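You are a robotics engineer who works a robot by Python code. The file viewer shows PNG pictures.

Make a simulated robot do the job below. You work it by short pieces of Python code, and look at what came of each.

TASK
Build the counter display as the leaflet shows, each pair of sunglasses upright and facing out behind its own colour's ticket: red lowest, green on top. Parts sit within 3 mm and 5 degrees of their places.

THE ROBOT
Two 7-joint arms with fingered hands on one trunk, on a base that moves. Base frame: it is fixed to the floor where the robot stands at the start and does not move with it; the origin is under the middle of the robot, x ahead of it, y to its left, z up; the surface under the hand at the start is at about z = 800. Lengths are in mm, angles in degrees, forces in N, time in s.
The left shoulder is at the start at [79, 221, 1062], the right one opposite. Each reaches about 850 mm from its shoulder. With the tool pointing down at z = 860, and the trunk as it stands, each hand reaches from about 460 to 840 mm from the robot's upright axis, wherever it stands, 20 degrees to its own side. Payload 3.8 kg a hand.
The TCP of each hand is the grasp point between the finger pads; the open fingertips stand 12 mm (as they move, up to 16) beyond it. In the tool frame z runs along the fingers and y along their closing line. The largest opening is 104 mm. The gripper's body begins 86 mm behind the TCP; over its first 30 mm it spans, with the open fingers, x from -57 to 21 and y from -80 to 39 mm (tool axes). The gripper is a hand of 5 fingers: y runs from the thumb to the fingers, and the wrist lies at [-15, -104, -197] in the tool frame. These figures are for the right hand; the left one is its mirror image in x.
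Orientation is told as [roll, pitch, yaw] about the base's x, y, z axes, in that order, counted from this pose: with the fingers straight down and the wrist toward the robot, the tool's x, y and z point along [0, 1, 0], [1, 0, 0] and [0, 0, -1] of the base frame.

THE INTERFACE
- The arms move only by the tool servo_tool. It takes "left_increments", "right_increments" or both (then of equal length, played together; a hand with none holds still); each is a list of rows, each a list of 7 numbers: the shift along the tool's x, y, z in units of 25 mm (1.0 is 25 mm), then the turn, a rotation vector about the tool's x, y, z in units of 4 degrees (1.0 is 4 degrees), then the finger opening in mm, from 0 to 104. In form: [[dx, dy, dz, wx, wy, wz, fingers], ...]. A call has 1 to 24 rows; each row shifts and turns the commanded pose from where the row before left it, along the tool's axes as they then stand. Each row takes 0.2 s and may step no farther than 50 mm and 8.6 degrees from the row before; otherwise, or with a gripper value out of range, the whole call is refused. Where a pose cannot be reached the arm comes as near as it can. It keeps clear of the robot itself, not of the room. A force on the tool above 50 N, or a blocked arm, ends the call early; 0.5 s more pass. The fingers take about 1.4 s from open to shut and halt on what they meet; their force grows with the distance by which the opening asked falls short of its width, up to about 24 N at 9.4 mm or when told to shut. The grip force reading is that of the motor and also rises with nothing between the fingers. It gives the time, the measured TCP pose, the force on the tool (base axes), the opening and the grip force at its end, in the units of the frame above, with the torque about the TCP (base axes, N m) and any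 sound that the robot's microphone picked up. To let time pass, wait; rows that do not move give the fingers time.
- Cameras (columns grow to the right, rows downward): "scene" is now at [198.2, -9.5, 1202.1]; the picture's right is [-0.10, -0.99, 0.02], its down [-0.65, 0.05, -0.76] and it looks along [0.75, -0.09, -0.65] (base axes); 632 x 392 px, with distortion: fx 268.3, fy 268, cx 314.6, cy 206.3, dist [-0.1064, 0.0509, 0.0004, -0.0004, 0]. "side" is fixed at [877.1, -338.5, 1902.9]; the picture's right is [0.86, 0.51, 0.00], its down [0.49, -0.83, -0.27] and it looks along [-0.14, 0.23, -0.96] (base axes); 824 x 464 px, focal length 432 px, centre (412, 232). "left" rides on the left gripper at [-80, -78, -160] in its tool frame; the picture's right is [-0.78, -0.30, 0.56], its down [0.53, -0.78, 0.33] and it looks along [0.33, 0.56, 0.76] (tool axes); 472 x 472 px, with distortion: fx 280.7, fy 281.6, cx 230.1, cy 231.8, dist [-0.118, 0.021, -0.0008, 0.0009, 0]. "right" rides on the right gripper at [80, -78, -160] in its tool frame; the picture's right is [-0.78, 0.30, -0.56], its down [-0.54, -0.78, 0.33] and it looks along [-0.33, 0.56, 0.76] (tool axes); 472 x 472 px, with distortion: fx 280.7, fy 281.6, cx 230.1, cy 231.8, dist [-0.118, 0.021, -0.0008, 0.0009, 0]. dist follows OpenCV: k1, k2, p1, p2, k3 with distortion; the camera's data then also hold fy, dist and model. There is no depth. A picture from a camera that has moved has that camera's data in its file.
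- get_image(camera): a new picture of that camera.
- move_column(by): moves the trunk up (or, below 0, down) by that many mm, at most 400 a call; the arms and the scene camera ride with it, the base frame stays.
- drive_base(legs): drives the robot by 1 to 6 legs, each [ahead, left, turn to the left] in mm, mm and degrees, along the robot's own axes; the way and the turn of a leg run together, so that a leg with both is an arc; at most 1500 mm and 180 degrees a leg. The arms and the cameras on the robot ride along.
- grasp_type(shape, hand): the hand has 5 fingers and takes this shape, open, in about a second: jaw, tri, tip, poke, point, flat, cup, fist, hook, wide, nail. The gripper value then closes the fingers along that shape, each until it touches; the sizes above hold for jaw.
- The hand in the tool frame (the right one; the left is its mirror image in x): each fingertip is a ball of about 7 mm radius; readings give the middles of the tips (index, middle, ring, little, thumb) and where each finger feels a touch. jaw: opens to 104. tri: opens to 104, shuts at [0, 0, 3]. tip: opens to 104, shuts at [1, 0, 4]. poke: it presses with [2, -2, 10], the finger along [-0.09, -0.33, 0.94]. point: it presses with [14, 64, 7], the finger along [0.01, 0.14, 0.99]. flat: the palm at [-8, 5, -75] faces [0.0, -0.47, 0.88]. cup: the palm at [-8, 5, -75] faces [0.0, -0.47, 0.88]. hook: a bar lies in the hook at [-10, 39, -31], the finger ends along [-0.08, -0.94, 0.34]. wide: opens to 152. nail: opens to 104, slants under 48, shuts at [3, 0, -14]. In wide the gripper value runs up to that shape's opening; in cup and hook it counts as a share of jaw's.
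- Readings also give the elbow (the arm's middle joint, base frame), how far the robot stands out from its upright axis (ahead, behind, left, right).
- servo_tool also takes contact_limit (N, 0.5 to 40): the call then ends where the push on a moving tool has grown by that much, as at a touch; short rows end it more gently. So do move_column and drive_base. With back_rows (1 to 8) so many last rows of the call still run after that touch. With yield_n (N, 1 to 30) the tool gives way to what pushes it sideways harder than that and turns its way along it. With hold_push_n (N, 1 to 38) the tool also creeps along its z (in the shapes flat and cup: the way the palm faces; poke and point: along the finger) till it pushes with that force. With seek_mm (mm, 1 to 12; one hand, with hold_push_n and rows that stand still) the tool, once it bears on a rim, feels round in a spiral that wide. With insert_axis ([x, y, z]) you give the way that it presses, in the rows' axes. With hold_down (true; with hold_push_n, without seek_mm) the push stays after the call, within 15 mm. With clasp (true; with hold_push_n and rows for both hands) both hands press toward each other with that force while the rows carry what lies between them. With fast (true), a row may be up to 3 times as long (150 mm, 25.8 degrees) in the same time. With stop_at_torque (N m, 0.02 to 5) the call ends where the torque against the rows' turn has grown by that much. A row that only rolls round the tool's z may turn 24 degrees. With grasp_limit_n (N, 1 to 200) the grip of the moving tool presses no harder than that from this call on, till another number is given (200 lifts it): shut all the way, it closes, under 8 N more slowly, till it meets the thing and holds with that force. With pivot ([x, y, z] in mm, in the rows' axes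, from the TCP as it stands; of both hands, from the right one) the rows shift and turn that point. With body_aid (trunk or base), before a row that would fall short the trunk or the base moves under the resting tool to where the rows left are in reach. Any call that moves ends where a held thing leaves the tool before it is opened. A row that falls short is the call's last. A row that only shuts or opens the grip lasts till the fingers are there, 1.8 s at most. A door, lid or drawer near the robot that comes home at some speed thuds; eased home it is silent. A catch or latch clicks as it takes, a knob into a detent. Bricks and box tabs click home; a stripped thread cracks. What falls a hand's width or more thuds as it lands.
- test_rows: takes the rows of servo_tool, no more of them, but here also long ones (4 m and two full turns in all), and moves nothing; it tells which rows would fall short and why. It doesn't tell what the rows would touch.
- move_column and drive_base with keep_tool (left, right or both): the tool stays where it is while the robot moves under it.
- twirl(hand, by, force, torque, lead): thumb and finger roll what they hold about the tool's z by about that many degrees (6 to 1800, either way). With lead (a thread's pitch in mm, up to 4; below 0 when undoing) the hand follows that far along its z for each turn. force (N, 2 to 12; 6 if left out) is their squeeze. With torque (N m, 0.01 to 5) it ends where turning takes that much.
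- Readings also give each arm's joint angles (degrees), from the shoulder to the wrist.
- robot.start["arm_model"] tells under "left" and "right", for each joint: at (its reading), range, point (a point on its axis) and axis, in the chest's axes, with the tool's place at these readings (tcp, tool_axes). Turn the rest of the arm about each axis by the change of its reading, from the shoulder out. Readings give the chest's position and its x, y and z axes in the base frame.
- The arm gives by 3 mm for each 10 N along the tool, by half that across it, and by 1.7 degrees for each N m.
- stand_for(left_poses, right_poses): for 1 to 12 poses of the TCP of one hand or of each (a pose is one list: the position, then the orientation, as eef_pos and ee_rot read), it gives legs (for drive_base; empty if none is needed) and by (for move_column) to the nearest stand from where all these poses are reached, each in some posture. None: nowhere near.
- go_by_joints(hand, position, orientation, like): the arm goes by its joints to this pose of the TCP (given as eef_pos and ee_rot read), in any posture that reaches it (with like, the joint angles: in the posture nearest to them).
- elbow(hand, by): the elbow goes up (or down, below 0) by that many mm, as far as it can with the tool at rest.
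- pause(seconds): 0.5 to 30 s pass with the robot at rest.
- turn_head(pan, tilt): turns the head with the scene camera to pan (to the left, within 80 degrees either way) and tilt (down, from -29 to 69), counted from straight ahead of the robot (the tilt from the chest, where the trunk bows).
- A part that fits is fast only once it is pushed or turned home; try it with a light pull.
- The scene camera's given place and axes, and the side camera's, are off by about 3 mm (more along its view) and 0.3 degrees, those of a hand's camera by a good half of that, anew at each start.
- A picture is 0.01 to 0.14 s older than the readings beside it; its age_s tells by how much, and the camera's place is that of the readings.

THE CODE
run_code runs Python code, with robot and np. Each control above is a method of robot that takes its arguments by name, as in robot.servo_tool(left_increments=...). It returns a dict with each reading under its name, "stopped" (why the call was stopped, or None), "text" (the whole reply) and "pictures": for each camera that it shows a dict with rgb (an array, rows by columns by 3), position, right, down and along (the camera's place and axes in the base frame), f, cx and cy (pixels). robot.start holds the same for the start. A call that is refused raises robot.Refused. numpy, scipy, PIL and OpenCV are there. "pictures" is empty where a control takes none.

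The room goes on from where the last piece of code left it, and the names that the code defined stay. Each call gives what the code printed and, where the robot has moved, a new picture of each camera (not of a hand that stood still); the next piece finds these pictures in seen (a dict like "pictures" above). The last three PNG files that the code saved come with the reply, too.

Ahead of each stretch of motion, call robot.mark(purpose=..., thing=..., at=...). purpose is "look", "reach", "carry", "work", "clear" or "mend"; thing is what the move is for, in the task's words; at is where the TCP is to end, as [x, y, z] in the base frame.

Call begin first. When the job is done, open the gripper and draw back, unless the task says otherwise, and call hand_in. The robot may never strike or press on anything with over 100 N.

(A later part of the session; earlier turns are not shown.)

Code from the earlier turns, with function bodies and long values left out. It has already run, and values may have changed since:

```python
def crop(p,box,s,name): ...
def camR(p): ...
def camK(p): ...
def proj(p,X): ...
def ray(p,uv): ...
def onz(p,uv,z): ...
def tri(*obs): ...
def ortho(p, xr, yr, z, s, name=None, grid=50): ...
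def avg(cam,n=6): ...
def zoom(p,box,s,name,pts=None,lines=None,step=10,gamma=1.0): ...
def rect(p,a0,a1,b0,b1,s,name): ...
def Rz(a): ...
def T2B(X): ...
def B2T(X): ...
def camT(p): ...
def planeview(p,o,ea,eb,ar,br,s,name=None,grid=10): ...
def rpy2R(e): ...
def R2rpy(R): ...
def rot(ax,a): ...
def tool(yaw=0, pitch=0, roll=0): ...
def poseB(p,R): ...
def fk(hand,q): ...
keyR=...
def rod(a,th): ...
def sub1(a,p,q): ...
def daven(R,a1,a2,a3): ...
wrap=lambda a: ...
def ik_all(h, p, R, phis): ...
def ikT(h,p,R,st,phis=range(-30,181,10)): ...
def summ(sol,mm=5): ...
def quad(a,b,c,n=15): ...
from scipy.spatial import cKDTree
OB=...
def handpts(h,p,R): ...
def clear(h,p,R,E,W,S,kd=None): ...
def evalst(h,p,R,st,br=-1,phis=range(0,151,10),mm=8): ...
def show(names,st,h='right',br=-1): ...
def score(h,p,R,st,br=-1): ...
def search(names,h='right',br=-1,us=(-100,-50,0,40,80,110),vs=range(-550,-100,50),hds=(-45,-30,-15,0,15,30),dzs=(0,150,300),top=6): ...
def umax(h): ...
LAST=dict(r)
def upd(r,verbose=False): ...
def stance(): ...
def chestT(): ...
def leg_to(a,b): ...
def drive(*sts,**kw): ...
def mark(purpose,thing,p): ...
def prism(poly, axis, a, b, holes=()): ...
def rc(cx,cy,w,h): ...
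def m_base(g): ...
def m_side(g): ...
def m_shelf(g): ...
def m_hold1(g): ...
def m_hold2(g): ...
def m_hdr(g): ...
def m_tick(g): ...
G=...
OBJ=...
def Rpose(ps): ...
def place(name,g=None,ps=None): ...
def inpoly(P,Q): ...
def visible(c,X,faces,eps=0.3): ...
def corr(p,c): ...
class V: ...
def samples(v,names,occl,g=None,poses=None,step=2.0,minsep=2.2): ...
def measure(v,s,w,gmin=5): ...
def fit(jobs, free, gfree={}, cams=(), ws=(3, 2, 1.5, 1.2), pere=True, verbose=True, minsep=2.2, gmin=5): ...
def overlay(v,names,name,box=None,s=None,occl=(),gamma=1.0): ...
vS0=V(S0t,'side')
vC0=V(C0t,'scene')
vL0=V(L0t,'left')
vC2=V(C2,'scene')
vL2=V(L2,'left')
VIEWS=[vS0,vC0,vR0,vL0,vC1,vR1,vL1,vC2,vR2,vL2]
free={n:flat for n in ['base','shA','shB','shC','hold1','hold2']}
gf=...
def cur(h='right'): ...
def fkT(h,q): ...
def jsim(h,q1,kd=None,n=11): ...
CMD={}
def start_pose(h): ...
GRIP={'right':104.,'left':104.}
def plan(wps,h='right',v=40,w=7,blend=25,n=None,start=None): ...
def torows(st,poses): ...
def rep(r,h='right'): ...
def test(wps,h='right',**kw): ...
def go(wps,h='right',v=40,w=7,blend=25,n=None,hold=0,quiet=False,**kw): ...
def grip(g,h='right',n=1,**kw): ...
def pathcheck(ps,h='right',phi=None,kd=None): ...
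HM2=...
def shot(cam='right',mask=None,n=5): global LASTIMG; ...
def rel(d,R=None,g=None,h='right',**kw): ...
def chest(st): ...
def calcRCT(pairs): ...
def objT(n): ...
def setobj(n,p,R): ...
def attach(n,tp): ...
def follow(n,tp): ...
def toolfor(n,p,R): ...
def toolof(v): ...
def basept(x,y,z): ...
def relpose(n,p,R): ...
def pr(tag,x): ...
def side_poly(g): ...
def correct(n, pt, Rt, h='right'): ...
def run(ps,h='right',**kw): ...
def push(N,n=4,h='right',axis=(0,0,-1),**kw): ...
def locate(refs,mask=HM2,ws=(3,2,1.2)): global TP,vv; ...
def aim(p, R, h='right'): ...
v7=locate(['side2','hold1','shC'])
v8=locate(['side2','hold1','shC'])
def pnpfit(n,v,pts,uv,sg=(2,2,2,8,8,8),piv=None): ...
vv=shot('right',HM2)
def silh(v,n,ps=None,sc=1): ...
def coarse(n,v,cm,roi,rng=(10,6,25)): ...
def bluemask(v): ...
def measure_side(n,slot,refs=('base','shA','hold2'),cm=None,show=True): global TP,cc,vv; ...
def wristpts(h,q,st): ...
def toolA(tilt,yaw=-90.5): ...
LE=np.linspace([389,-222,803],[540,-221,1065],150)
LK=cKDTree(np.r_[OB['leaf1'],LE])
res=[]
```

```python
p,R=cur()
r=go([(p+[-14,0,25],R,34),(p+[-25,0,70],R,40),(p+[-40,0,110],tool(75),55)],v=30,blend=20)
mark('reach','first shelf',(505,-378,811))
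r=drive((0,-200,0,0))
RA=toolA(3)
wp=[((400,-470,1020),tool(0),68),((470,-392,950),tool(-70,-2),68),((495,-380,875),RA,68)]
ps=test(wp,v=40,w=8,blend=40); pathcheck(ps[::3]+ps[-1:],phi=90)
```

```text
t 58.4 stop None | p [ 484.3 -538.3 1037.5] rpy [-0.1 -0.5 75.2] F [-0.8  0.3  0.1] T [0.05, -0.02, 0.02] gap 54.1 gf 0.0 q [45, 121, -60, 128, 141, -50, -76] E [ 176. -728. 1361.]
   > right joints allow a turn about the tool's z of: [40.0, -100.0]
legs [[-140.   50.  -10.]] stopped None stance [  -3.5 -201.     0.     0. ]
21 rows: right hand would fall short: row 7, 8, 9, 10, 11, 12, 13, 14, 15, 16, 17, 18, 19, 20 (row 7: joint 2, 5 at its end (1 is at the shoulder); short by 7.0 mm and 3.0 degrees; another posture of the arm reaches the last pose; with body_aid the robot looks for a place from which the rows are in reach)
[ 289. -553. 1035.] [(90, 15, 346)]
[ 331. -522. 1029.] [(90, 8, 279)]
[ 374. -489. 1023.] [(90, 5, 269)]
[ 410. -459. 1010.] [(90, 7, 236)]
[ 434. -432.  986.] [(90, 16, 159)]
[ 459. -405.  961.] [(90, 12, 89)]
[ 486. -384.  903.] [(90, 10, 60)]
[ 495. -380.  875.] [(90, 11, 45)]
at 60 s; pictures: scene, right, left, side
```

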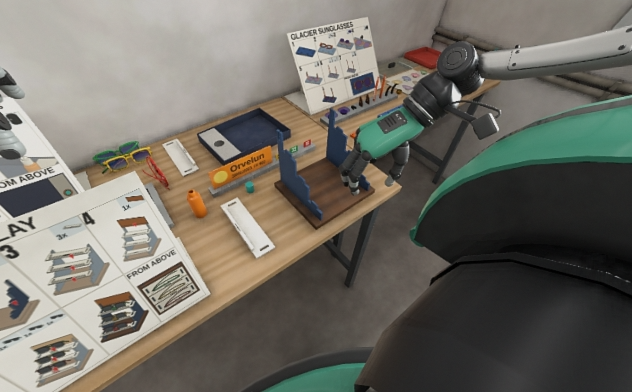

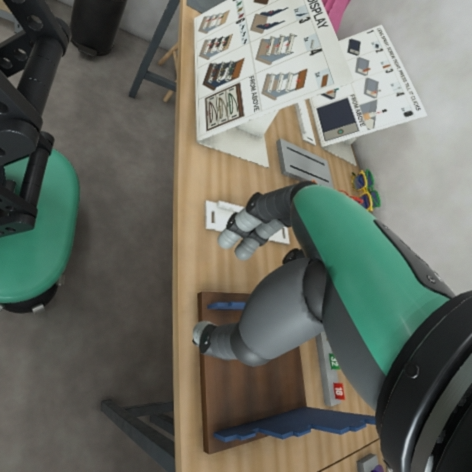

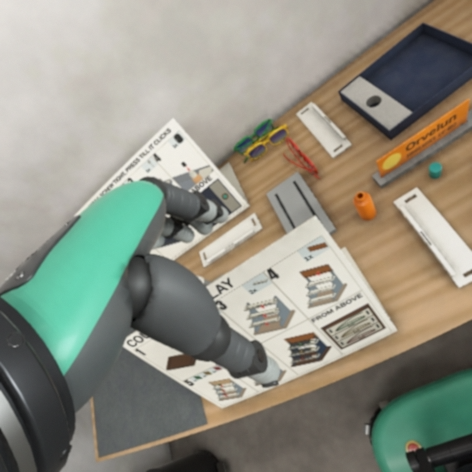

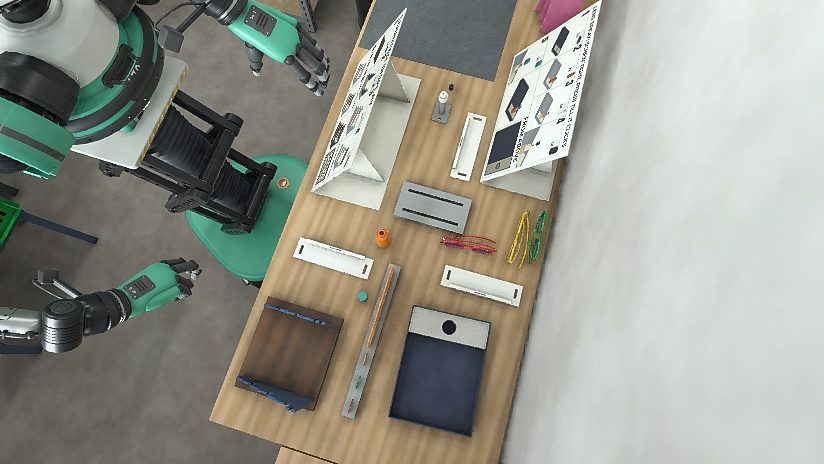

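```python
pre=np.array([465,-385,935.])
sol=[x for x in ikT('right',pre,RA,chestT(),range(80,121,10)) if x[1][5]<0 and x[1][1]<110]
for x in sol: print(x[0],x[1],round(x[2]),x[3])
q1=[x for x in sol if x[0]==100][0][1]; jsim('right',q1)
for wp in ([((420,-520,1010),tool(45),68),((470,-420,980),tool(-30),68),((470,-392,950),tool(-70,-2),68),((495,-380,875),RA,68)],
           [((450,-450,1030),tool(60),68),((470,-420,980),tool(-30),68),((470,-392,950),tool(-70,-2),68),((495,-380,875),RA,68)]):
    ps=test(wp,v=45,w=8.3,blend=40)
```

```text
90 [  80.7   34.   -94.4   95.2   63.2 -110.3  151.6] 5 [ 277.  -563.5 1199.9]
100 [  89.8   32.6 -105.7   95.2   71.2 -103.9  154.5] 11 [ 285.1 -558.2 1234.8]
110 [  98.2   29.8 -116.4   95.2   78.7  -97.2  156.3] 16 [ 291.1 -547.1 1268.8]
120 [ 105.7   25.8 -126.2   95.2   86.   -90.2  157.2] 15 [ 294.7 -530.4 1300.7]
0.0 [ 282.2 -556.7 1037.3] z [0.0, 0.01, -1.0] E [ -50.6 -689.  1360.6] W [ 251.9 -659.2 1233.9] c 353
0.1 [ 275.3 -535.1 1016.9] z [-0.25, 0.12, -0.96] E [ -28.6 -705.9 1323.4] W [ 274.9 -652.8 1207.1] c 332
0.2 [ 273.  -511.6  999.3] z [-0.46, 0.21, -0.86] E [   0.  -715.8 1289.2] W [ 301.4 -637.3 1182.2] c 230
0.3 [ 276.1 -487.3  983.7] z [-0.63, 0.28, -0.73] E [  34.1 -718.5 1259.5] W [ 330.  -612.8 1160.9] c 201
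0.4 [ 284.7 -463.   968.5] z [-0.73, 0.32, -0.6] E [  72.2 -714.  1235.7] W [ 358.8 -580.  1144.2] c 174
0.5 [ 298.8 -439.7  952.8] z [-0.77, 0.37, -0.52] E [ 112.5 -702.5 1218.5] W [ 385.9 -540.2 1132.8] c 153
0.6 [ 318.4 -419.2  936.7] z [-0.76, 0.4, -0.52] E [ 153.2 -684.5 1208.5] W [ 409.6 -494.7 1126.5] c 139
0.7 [ 344.3 -403.4  921.9] z [-0.68, 0.41, -0.6] E [ 192.5 -660.3 1205.7] W [ 428.6 -445.4 1124.8] c 135
0.8 [ 377.5 -393.5  912.6] z [-0.54, 0.36, -0.76] E [ 228.6 -630.7 1209.7] W [ 442.  -393.8 1126.9] c 108
0.9 [ 418.6 -388.6  914.9] z [-0.32, 0.24, -0.92] E [ 259.9 -596.4 1219.8] W [ 449.4 -341.9 1131.5] c 90
1.0 [ 465.2 -385.1  935.1] z [0.0, 0.05, -1.0] E [ 285.1 -558.2 1234.9] W [ 451.1 -291.  1137.5] c 77
21 rows: every row is in reach
24 rows: every row is in reach
at 60 s; pictures: scene, side
```

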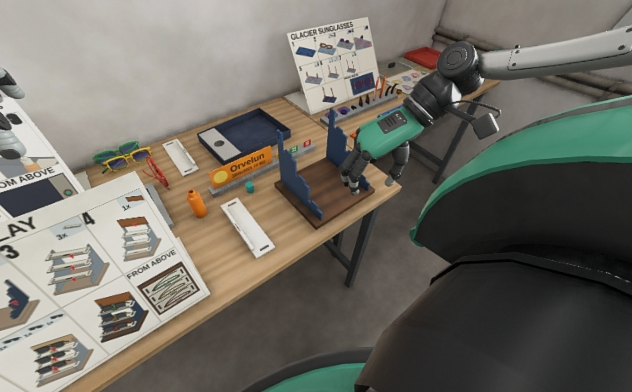

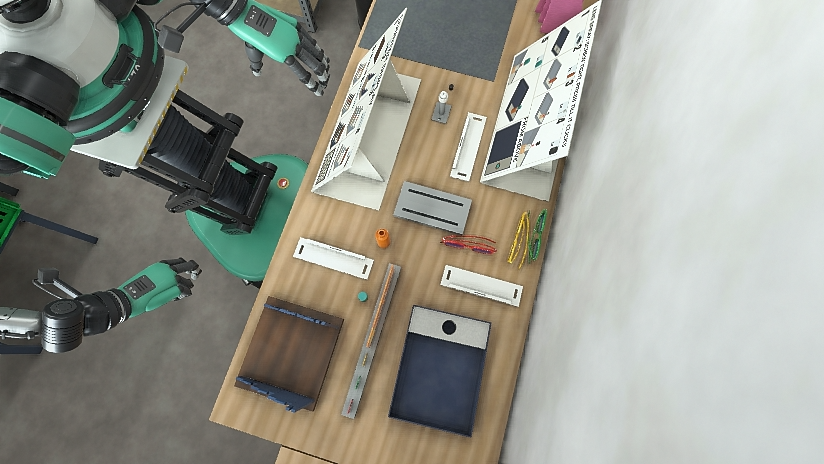

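```python
def goj(p,R,phi,h='right',br=-1):
    q1=[x for x in ikT(h,p,R,chestT(),[phi]) if x[1][5]*br>0 and x[1][1]<110 and abs(x[1][2])<135][0][1]; ps=poseB(p,R)
    r=upd(robot.go_by_joints(hand=h,position=ps[:3],orientation=ps[3:],like=[float(a) for a in q1])); CMD[h]=(np.array(p,float),R); rep(r,h); return r
r=goj(pre,RA,105)
```

```text
t 64.5 stop None | p [ 465.2 -384.5  934.3] rpy [  0.1   2.8 -90.5] F [-0.   0.7 -0.5] T [-0.02, 0.01, 0.02] gap 54.1 gf 0.0 q [91, 32, -107, 94, 72, -103, 154] E [ 283. -552. 1239.]
at 64 s; pictures: scene, right, left, side
```

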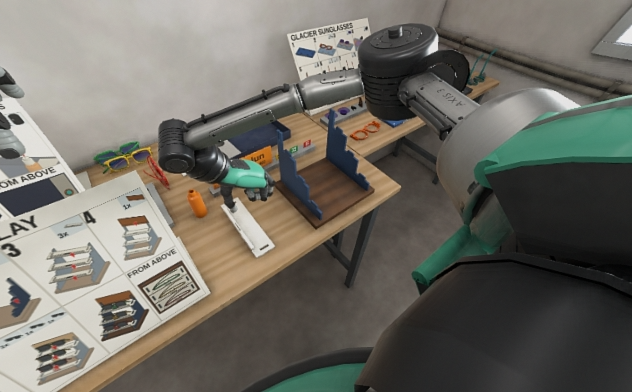

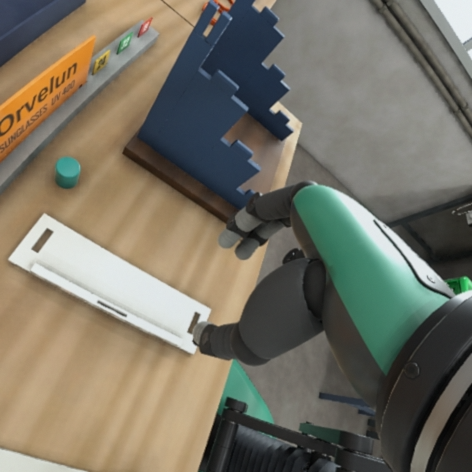

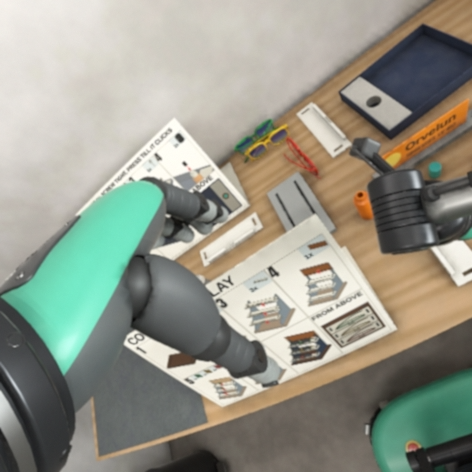

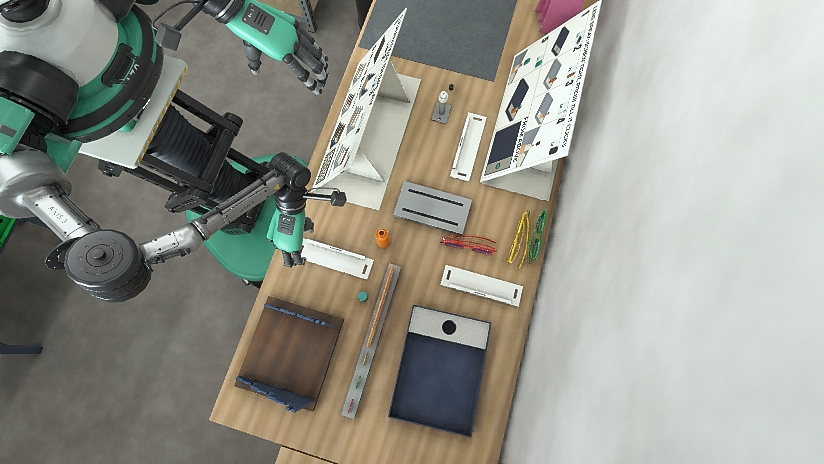

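```python
OBJ['sR']=[m_side,list(OBJ['side1'][1])]; OBJ['sL']=[m_side,list(OBJ['side2'][1])]
OBJ['side1'][1]=[719.41,-200.61,14.3,-0.03,0,0.11]; OBJ['side2'][1]=[719.3,-144.24,14.14,0.15,0,0.17]
OBJ['tY'][1]=[668.3,-594,5,0,0,.1]; OBJ['tG'][1]=[668.4,-649,5,0,0,.1]; OBJ['tR'][1]=[668.5,-704,5,0,0,.1]
OLD=[n for n in OBJ if n not in('sR','sL')]; NOW=[n for n in OBJ if n not in('side1','side2')]
HM3=np.array([(186,332),(197,318),(232,318),(243,283),(255,262),(235,262),(212,240),(238,205),(300,178),(345,185),(472,285),(472,472),(372,472),(370,390),(318,345),(255,372),(200,360)],float)
v9=shot('right',HM3); l9=shot('left'); 
JOBS=[(v,OLD,OLD) for v in VIEWS]+[(v9,NOW,NOW),(v7,['side2','hold1','shC'],['side2']),(v8,['side2','hold1','shC'],['side2'])]
free.update({'sR':[1,1,.5,1,0,.5],'sL':[1,1,.5,1,0,.5]}); gf.update(nw=.5,nd=2,kw=.3,kl=1)
for t_ in ('tY','tG','tR'): free[t_]=[1,3,0,0,1,.5]
fit([(v9,['base','shA','hold2','sL'],NOW)],{},ws=(4,3,2)); print(v9.e)
fit(JOBS,free,gf,cams=('scene','side','left','right'),ws=(2.5,1.5,1.2)); print(v9.e)
overlay(v9,NOW,'a.png',box=(0,0,310,360),gamma=0.7)
P,a,W,E=wristpts('right',np.array(LAST['right_joint angles']),chestT())
zoom(l9.c(),(330,120,472,280),7,'b.png',pts=P)
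```

```text
right:1021/0.15 
[-0.9 -1.  -0.6  0.   0.1 -0.1]
side:783/0.13 scene:472/0.10 right:1004/0.11 left:379/0.15 scene:378/0.08 right:852/0.11 left:489/0.13 scene:600/0.09 right:626/0.11 left:410/0.15 right:668/0.12 right:912/0.11 right:1209/0.10 right:491/0.09 right:678/0.08 
  base [485.7, -629.32, 0, 0, 0, 0.34] sd [0.44, 0.43, 0.08]
  shA [506.95, -377.74, 0, 0, 0, -90.53] sd [0.29, 0.27, 0.07]
  shB [893.75, -335.75, 0, 0, 0, 90.86] sd [0.49, 0.44, 0.09]
  shC [762.07, 32.84, 0, 0, 0, 0.49] sd [0.53, 0.52, 0.09]
  hold1 [716.89, -172.46, 0, 0, 0, 0.14] sd [0.41, 0.34, 0.08]
  hold2 [667.56, -539.2, 0, 0, 0, 0.12] sd [0.41, 0.52, 0.07]
  side1 [718.65, -200.45, 14.16, -0.01, 0, 0.09] sd [0.37, 0.34, 0.45, 0.09, 0.09]
  side2 [718.55, -144.3, 14.19, 0.1, 0, 0.12] sd [0.38, 0.35, 0.41, 0.08, 0.09]
  hdr [667.52, -462.12, 5, 0, -0.5, 0.12] sd [0.75, 0.47, 0.61, 0.13]
  tY [667.91, -591.94, 5, 0, -0.16, 0.07] sd [0.79, 1.35, 0.97, 0.5]
  tG [668.81, -647.18, 5, 0, 0.1, 0.12] sd [0.84, 1.43, 0.97, 0.5]
  tR [668.73, -702.0, 5, 0, 0.01, 0.12] sd [0.87, 1.63, 0.98, 0.5]
  sR [488.58, -718.06, 14.76, 0.09, 0.0, 0.46] sd [0.51, 0.85, 0.48, 0.84, 0.45]
  sL [487.63, -541.58, 14.78, -0.15, 0.0, 0.23] sd [0.36, 0.53, 0.4, 0.33, 0.26]
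  {'z0': 801.86, 'bL': 199.96, 'bW': 223.67, 'bH': 14.7, 'sp': 87.93, 'bsl': 150.54, 'sL': 187.55, 'sd': 56.05, 's0': 30.2, 'sh': 48.13, 'tc': 30.87, 'tl': 23.96, 'th': 9.09, 'sH': 178.44, 'nc': 84.07, 'hD': 54.13, 'hL': 204.27, 'hsx': 3.46, 'hsl': 24.64, 'lt': 7.94, 'lL': 159.62, 'lH': 13.94, 'h1L': 190.53, 'h1W': 100.24, 'h1H': 13.39, 'h2L': 32.29, 'h2W': 377.47, 'h2H': 14.72, 'dL': 199.12, 'dH': 75.55, 'kL': 31.18, 'kH': 28.66, 'bsw': 6.18, 'hsw': 6.69, 'st': 5.74, 'ht': 4.1, 'nw': 4.18, 'nd': 26.24, 'kw': 2.38, 'kl': 31.72}
  scene [0.63, 1.6, 0.52, 0.09, -0.33, -0.09]
  side [-0.5, 0.17, -2.68, 0.19, -0.03, -0.2]
  left [0.64, 2.25, 1.43, 0.11, -0.1, -0.06]
  right [-0.08, -0.37, -2.31, 0.12, -0.21, -0.1]
[-0.1 -0.5 -0.4  0.   0.  -0. ]
at 64 s; pictures: a.png, b.png
```

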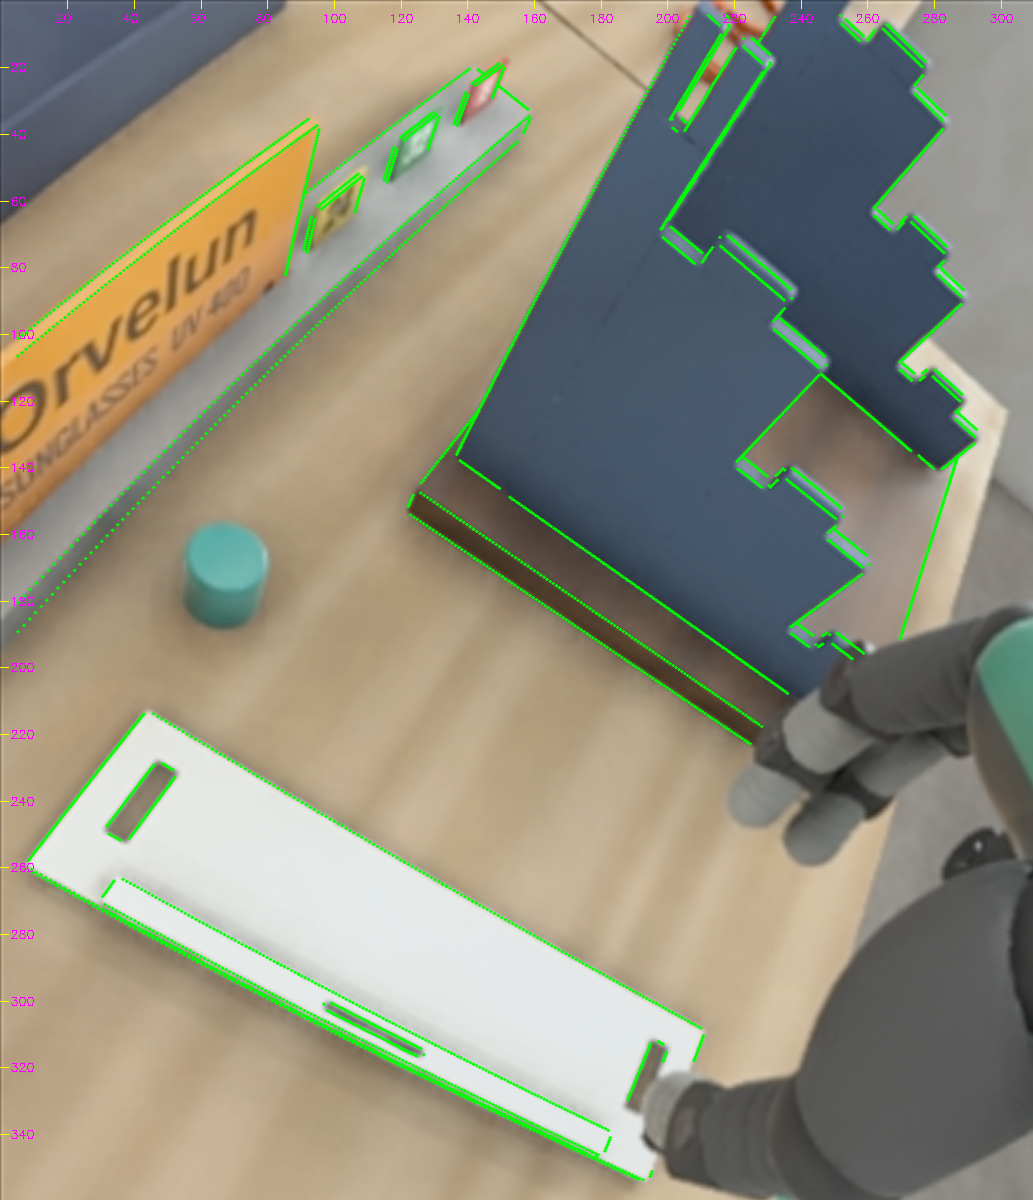

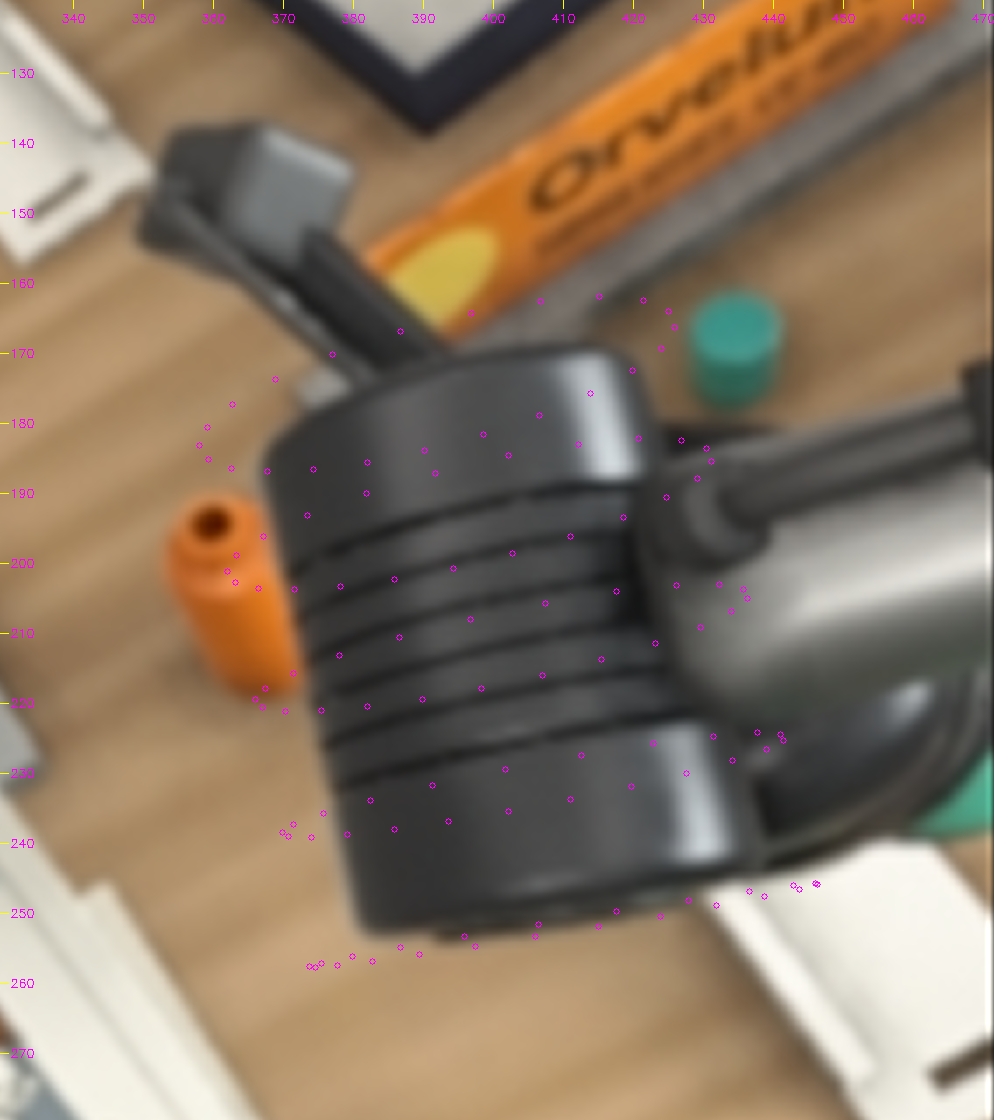

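```python
TP=toolof(v9); sp_,sR_=objT('shA')
RA=sR_@tool(0,-0.5)
pt,Rt=aim(sp_+[0,0,21],RA)
wp=[(pt+[-12,-2,45],Rt,68),(pt,Rt,68)]
test(wp,v=25,blend=25)
r=go(wp,v=25,blend=25)
P,a,W,E=wristpts('right',np.array(LAST['right_joint angles']),chestT()); print('wrist clearance',LK.query(P)[0].min())
HM4=np.array([(184,345),(192,328),(232,322),(243,283),(258,256),(235,256),(215,232),(240,202),(300,178),(345,185),(472,285),(472,472),(372,472),(370,390),(318,345),(255,374),(198,370)],float)
v10=locate(['shA','base','hold2','sL'],HM4)
print(np.array(LAST['right_fingertips']),(np.array(LAST['right_fingertips'])@TP[1].T+TP[0]-sp_)@sR_)
```

```text
7 rows: every row is in reach
t 66.2 stop None | p [ 508.7 -374.4  822.8] rpy [ -0.3   0.9 -90.6] F [ 0.4 -0.1 -0.6] T [0.01, -0.0, 0.03] gap 68.2 gf 0.0 q [79, 18, -111, 67, 66, -92, 148] E [ 295. -487. 1179.]
   > right joints allow a turn about the tool's z of: [50.0, -130.0]
wrist clearance 24.226349540502248
tool [ 507.1 -376.8  822.7] [ -0.3   0.8 -90.7] e [-0.28, 0.39, -0.55, 0.09, -0.02, -0.07]
[[  8.9  40.9   4.1]
 [ -9.1  41.2   4.3]
 [-24.6  -7.3 -55.4]
 [-36.3  -8.3 -61.7]
 [ -0.4 -41.2   2.7]] [[ 39.9   8.9  16.1]
 [ 40.2  -9.1  16. ]
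 [ -7.5 -24.2  76.5]
 [ -8.4 -35.8  82.9]
 [-42.2  -0.2  18.8]]
at 66 s; pictures: scene, right, side
```

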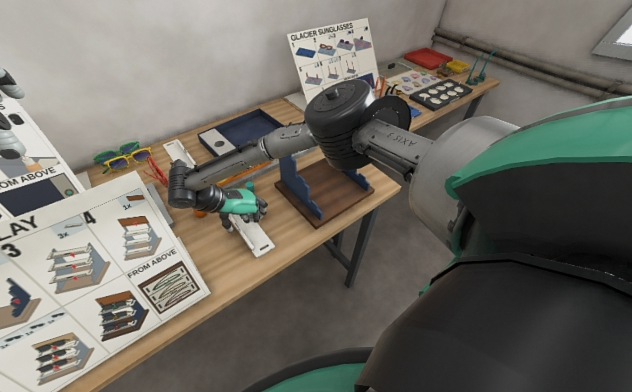

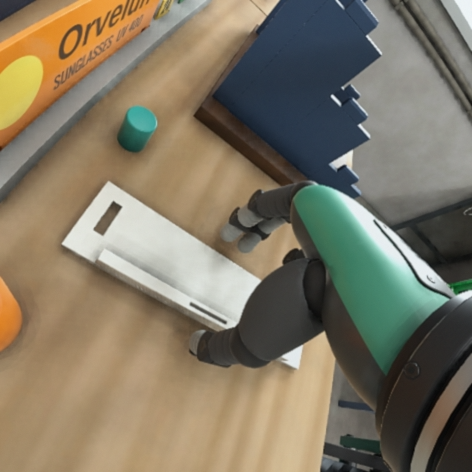

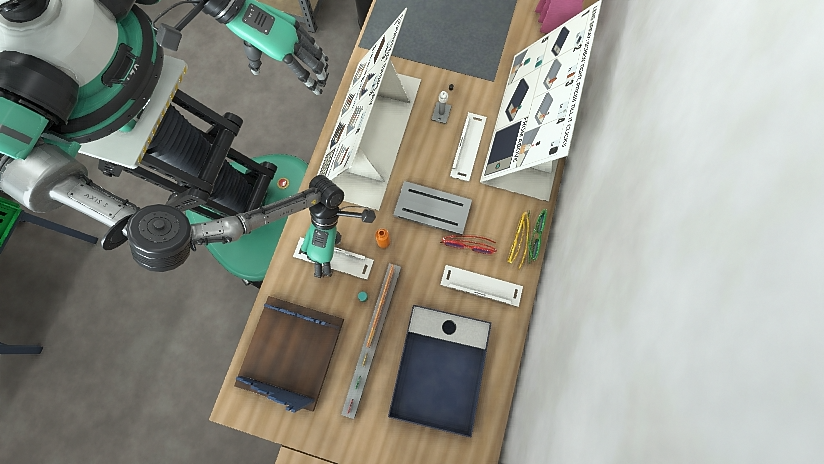

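```python
r=rel((0,-0.8,-13),g=62,v=2.5,contact_limit=2.5,grasp_limit_n=8)
r=upd(robot.servo_tool(right_increments=[[0,0,0,0,0,0,0.]]*2,hold_push_n=2,grasp_limit_n=8)); GRIP['right']=0; CMD.pop('right',None); rep(r); print(r['right_fingertips'])
```

```text
t 68.1 stop stopped in row 7 (right hand): the force on the tool changed by as much as was asked; the commanded pose now lies on the row's line, as far along as the tool got | p [ 511.2 -376.9  812.8] rpy [ -0.3   0.9 -90.6] F [-0.4  0.3  1.1] T [-0.05, 0.0, 0.02] gap 62.2 gf 0.0 q [78, 17, -111, 65, 66, -91, 148] E [ 297. -483. 1170.]
   > right_touch: [[13.3, 39.1, 12.4], [-12.6, 36.1, 11.9], -, -, -]
   > right joints allow a turn about the tool's z of: [50.0, -130.0]
t 70.0 stop None | p [ 509.6 -377.   814.2] rpy [ -0.2   0.8 -90.6] F [0. 0. 4.] T [-0.07, -0.0, 0.0] gap 46.4 gf 5.2 q [78, 17, -111, 66, 66, -91, 148] E [ 294. -482. 1169.]
   > right_mean force: [0.0, 0.48, 2.63]
   > right_touch: [[8.0, 26.9, 7.6], [-7.9, 27.5, 7.9], -, -, [-0.2, -26.6, 3.4]]
   > right joints allow a turn about the tool's z of: [50.0, -130.0]
[[7.9, 29.6, 3.4], [-7.6, 30.1, 2.9], [-23.5, -5.3, -64.2], [-35.9, -7.5, -69.2], [0.7, -33.4, 2.9]]
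at 70 s; pictures: scene, right, side
```

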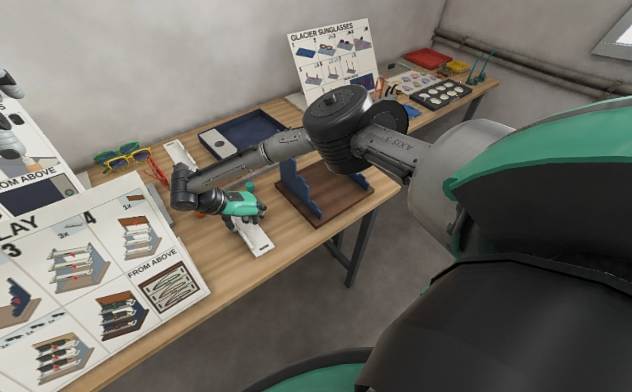

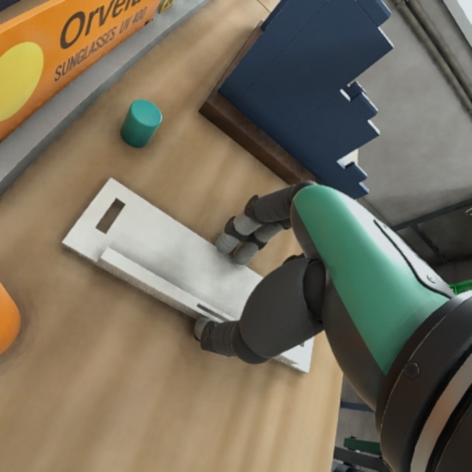

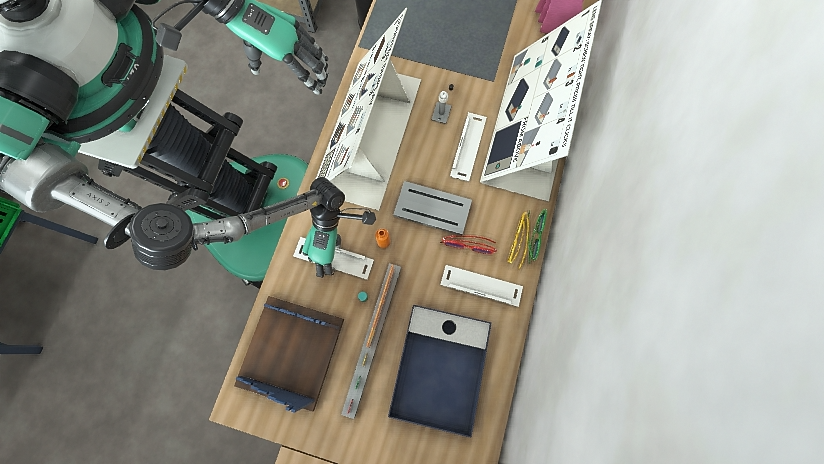

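```python
HM5=np.array([(188,325),(198,313),(235,318),(243,285),(252,268),(228,266),(210,245),(238,205),(300,178),(345,185),(472,285),(472,472),(372,472),(370,390),(318,345),(255,368),(198,354)],float)
v11=locate(['base','hold2','sL','hdr'],HM5)
fit([(v11,['shA'],NOW)],{'shA':[3,3,1,2,2,3]},ws=(4,3,2,1.2),pere=False)
zoom(v11.c(),(170,200,300,365),8,'a.png',pts=np.array(LAST['right_fingertips'])@TP[1].T+TP[0],gamma=0.7)
zoom(v10.c(),(170,190,300,375),7,'b.png',gamma=0.7)
sp_,sR_=objT('shA'); print((np.array(LAST['right_fingertips'])@TP[1].T+TP[0]-sp_)@sR_)
```

```text
tool [ 507.9 -378.5  813.5] [ -0.2   0.8 -90.6] e [0.1, -0.58, -0.27, 0.04, 0.02, 0.03]
right:293/0.09 
  shA [506.99, -377.25, 0.44, -0.0, 1.64, -90.63] sd [0.06, 0.2, 0.31, 0.22, 0.28, 0.1]
[[ 30.6   8.8   8.3]
 [ 31.   -6.7   8.8]
 [ -5.3 -22.4  75.5]
 [ -7.6 -34.7  80.5]
 [-32.5   1.6   7.9]]
at 70 s; pictures: a.png, b.png
```

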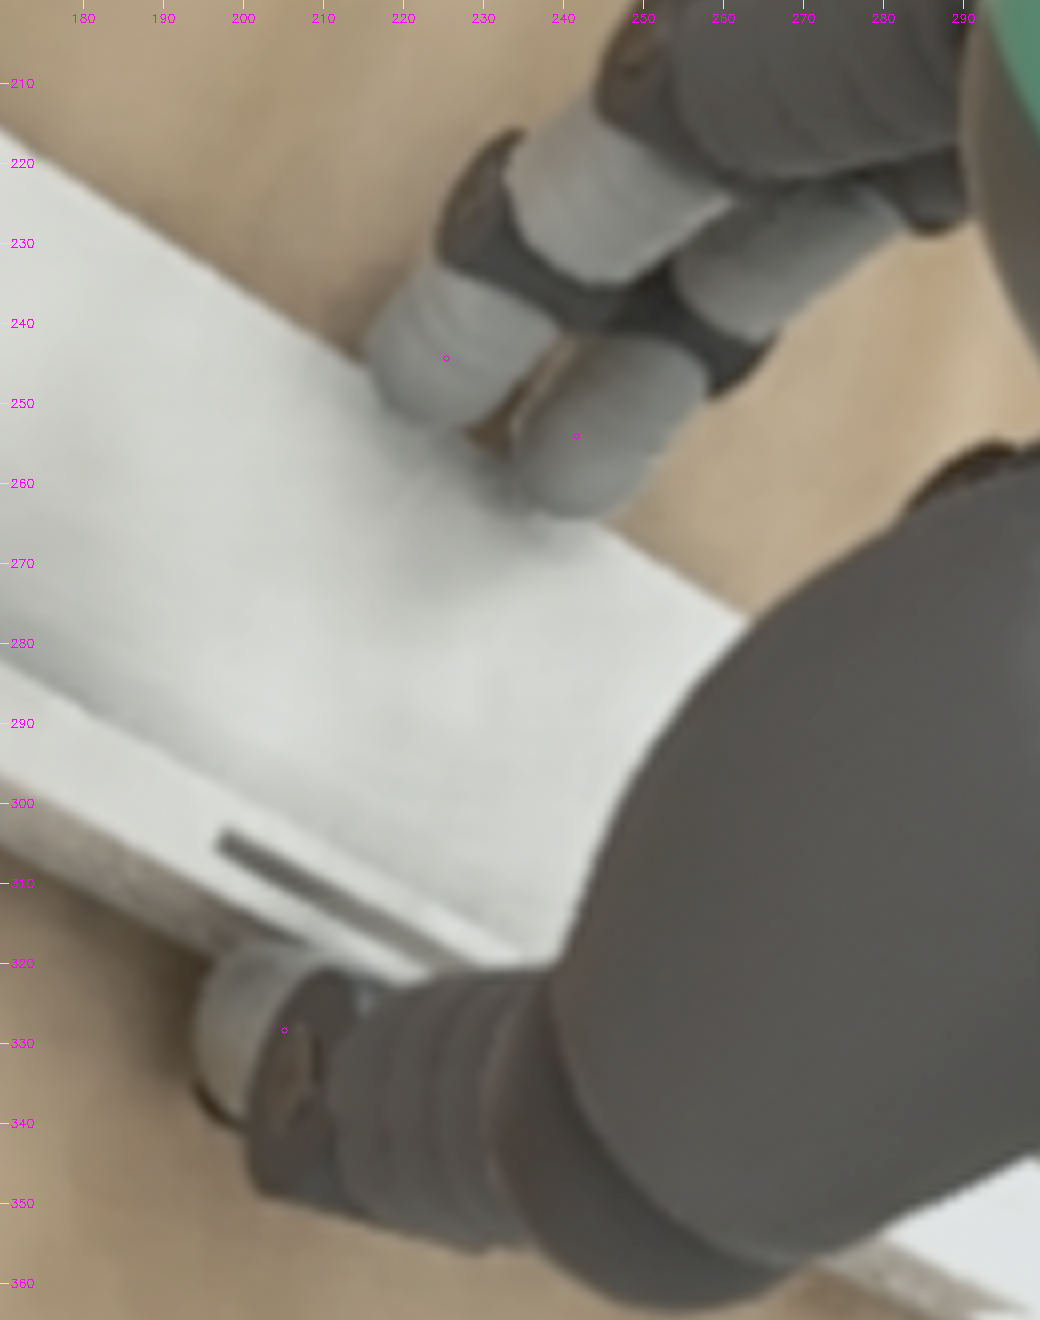

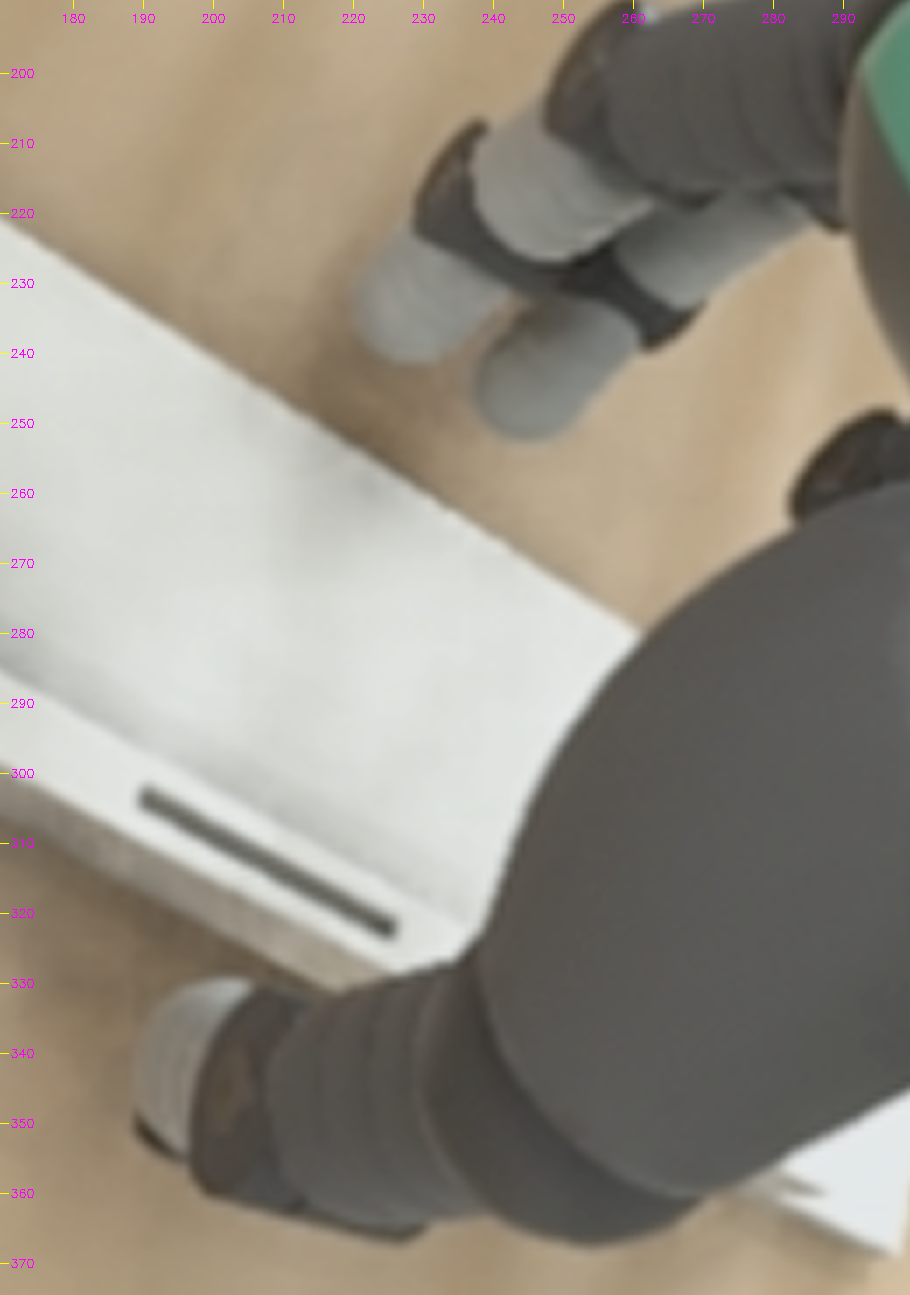

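```python
mark('mend','first shelf',(494,-408,814))
attach('shA',TP)
r=rel((-14,-30,0.8),v=8)
r=grip(58)
v12=locate(['base','hold2','sL','hdr'],HM4); follow('shA',TP); OBJ['shA'][1][2:5]=[0,0,0]
fit([(v12,['shA'],NOW)],{'shA':[5,5,0,0,0,5]},ws=(6,4,3,2,1.2),pere=False)
overlay(v12,['shA'],'a.png',occl=NOW)
```

```text
t 71.5 stop None | p [ 495.9 -408.8  814.3] rpy [  0.1   0.5 -90.5] F [0.2 1.  4.7] T [-0.13, -0.02, 0.04] gap 44.9 gf 7.6 q [78, 24, -112, 73, 64, -91, 149] E [ 287. -513. 1178.]
   > right_touch: [[10.5, 26.9, 9.6], [-5.9, 27.7, 11.1], -, -, [0.4, -26.2, 2.0]]
   > right joints allow a turn about the tool's z of: [70.0, -120.0]
t 73.9 stop None | p [ 495.9 -408.7  814.1] rpy [  0.    0.5 -90.5] F [-0.7 -0.3 -0.7] T [-0.03, -0.0, -0.03] gap 57.8 gf 0.0 q [78, 24, -112, 73, 64, -91, 149] E [ 287. -513. 1178.]
   > right_mean force: [-0.15, 0.18, 0.8]
   > right joints allow a turn about the tool's z of: [50.0, -120.0]
   tips [[8.4, 35.8, 3.1], [-7.6, 35.9, 3.8], [-25.1, -5.9, -57.3], [-36.2, -7.2, -62.8], [0.0, -37.2, 2.2]]
tool [ 495.1 -409.1  814.1] [ -0.1   0.4 -90.5] e [0.27, -1.24, 0.05, 0.02, -0.06, -0.02]
right:334/0.18 
  shA [494.39, -409.73, 0, 0, 0, -90.12] sd [0.06, 0.06, 0.07]
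at 74 s; pictures: scene, right, side, a.png
```

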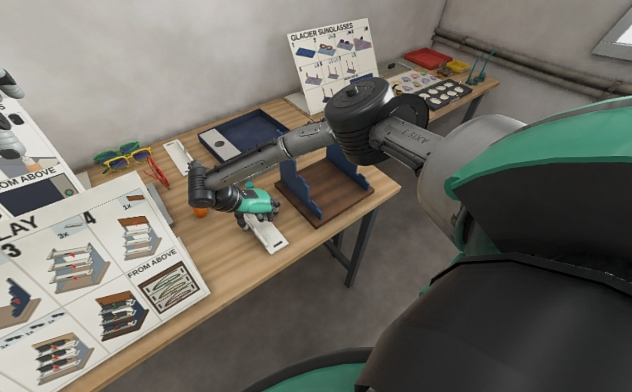

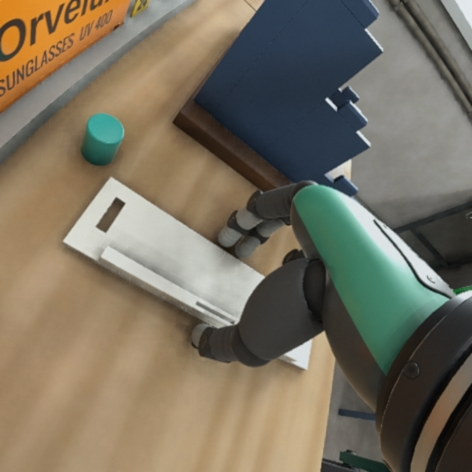

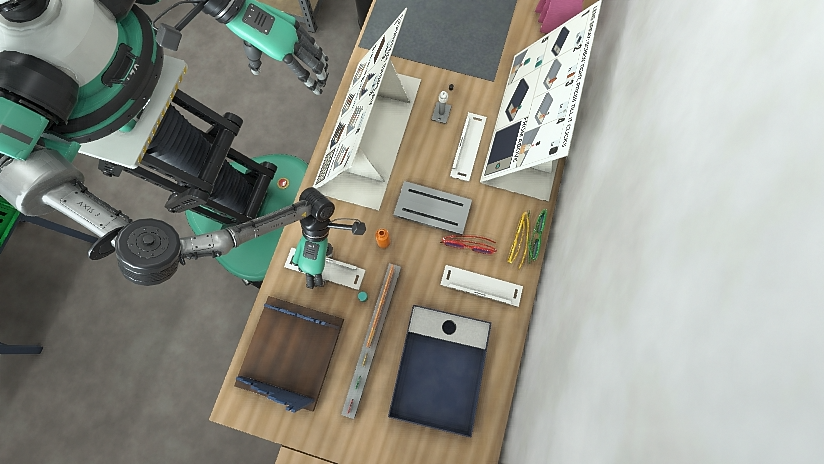

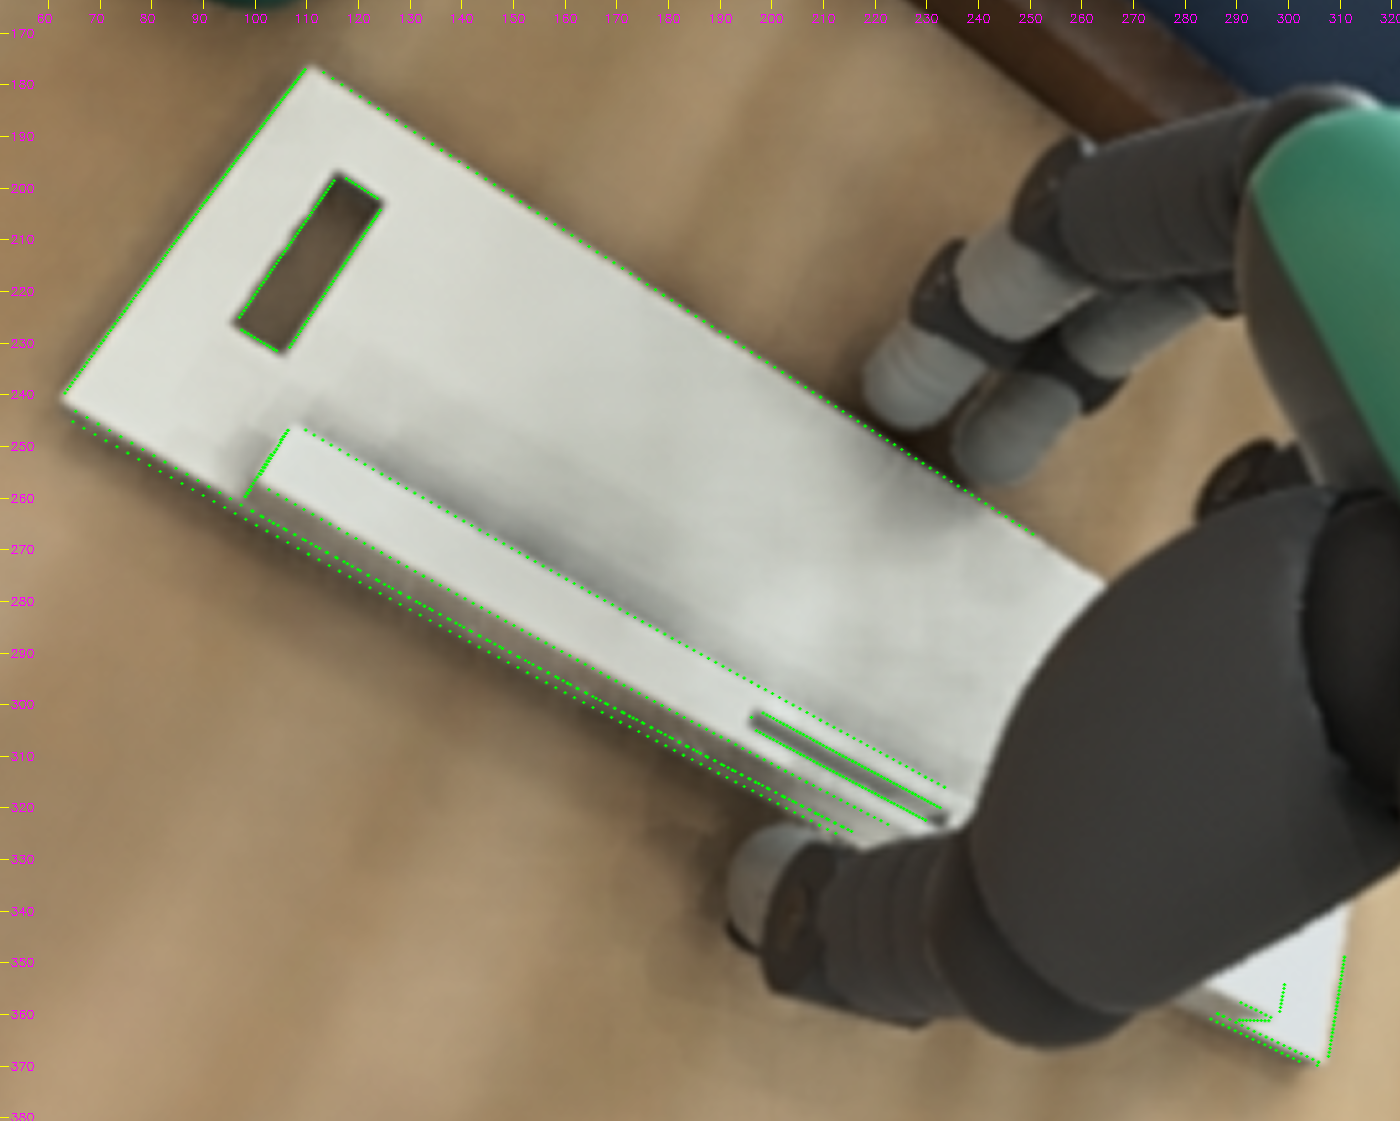

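```python
def lippose(n,z,tilt=4,dy=0):
    p,R=objT(n); return p+R@np.array([-G['hD']/2+G['lt']/2+0.4,dy,z]),R@tool(0,tilt)
p1,Rl=aim(*lippose('shA',20)); p,R=start_pose('right')
mark('reach','first shelf',p1)
r=go([(p+[0,1,7],R,56),(p1,Rl,22)],v=7,blend=5)
P,a,W,E=wristpts('right',np.array(LAST['right_joint angles']),chestT()); print('wrist clearance',LK.query(P)[0].min())
v13=locate(['shA','base','hold2','sL'],HM2)
sp_,sR_=objT('shA'); print((np.array(LAST['right_fingertips'])@TP[1].T+TP[0]-sp_)@sR_)
```

```text
t 75.6 stop None | p [ 494.6 -384.2  819.3] rpy [  0.   -3.8 -90. ] F [-0.1  0.6  1.1] T [-0.02, 0.0, 0.0] gap 24.9 gf 4.1 q [78, 18, -112, 70, 63, -96, 151] E [ 295. -489. 1174.]
   > right joints allow a turn about the tool's z of: [50.0, -130.0]
wrist clearance 23.59699009149205
tool [ 493.1 -386.4  820.3] [ -0.   -3.9 -90.1] e [0.64, -0.27, -0.82, -0.1, -0.04, -0.06]
[[ -5.    8.   15.9]
 [ -5.5 -10.7  16.8]
 [-34.2 -26.3  73.7]
 [-35.3 -37.7  79.7]
 [-41.6  -0.5  14.3]]
at 76 s; pictures: scene, right, side
```

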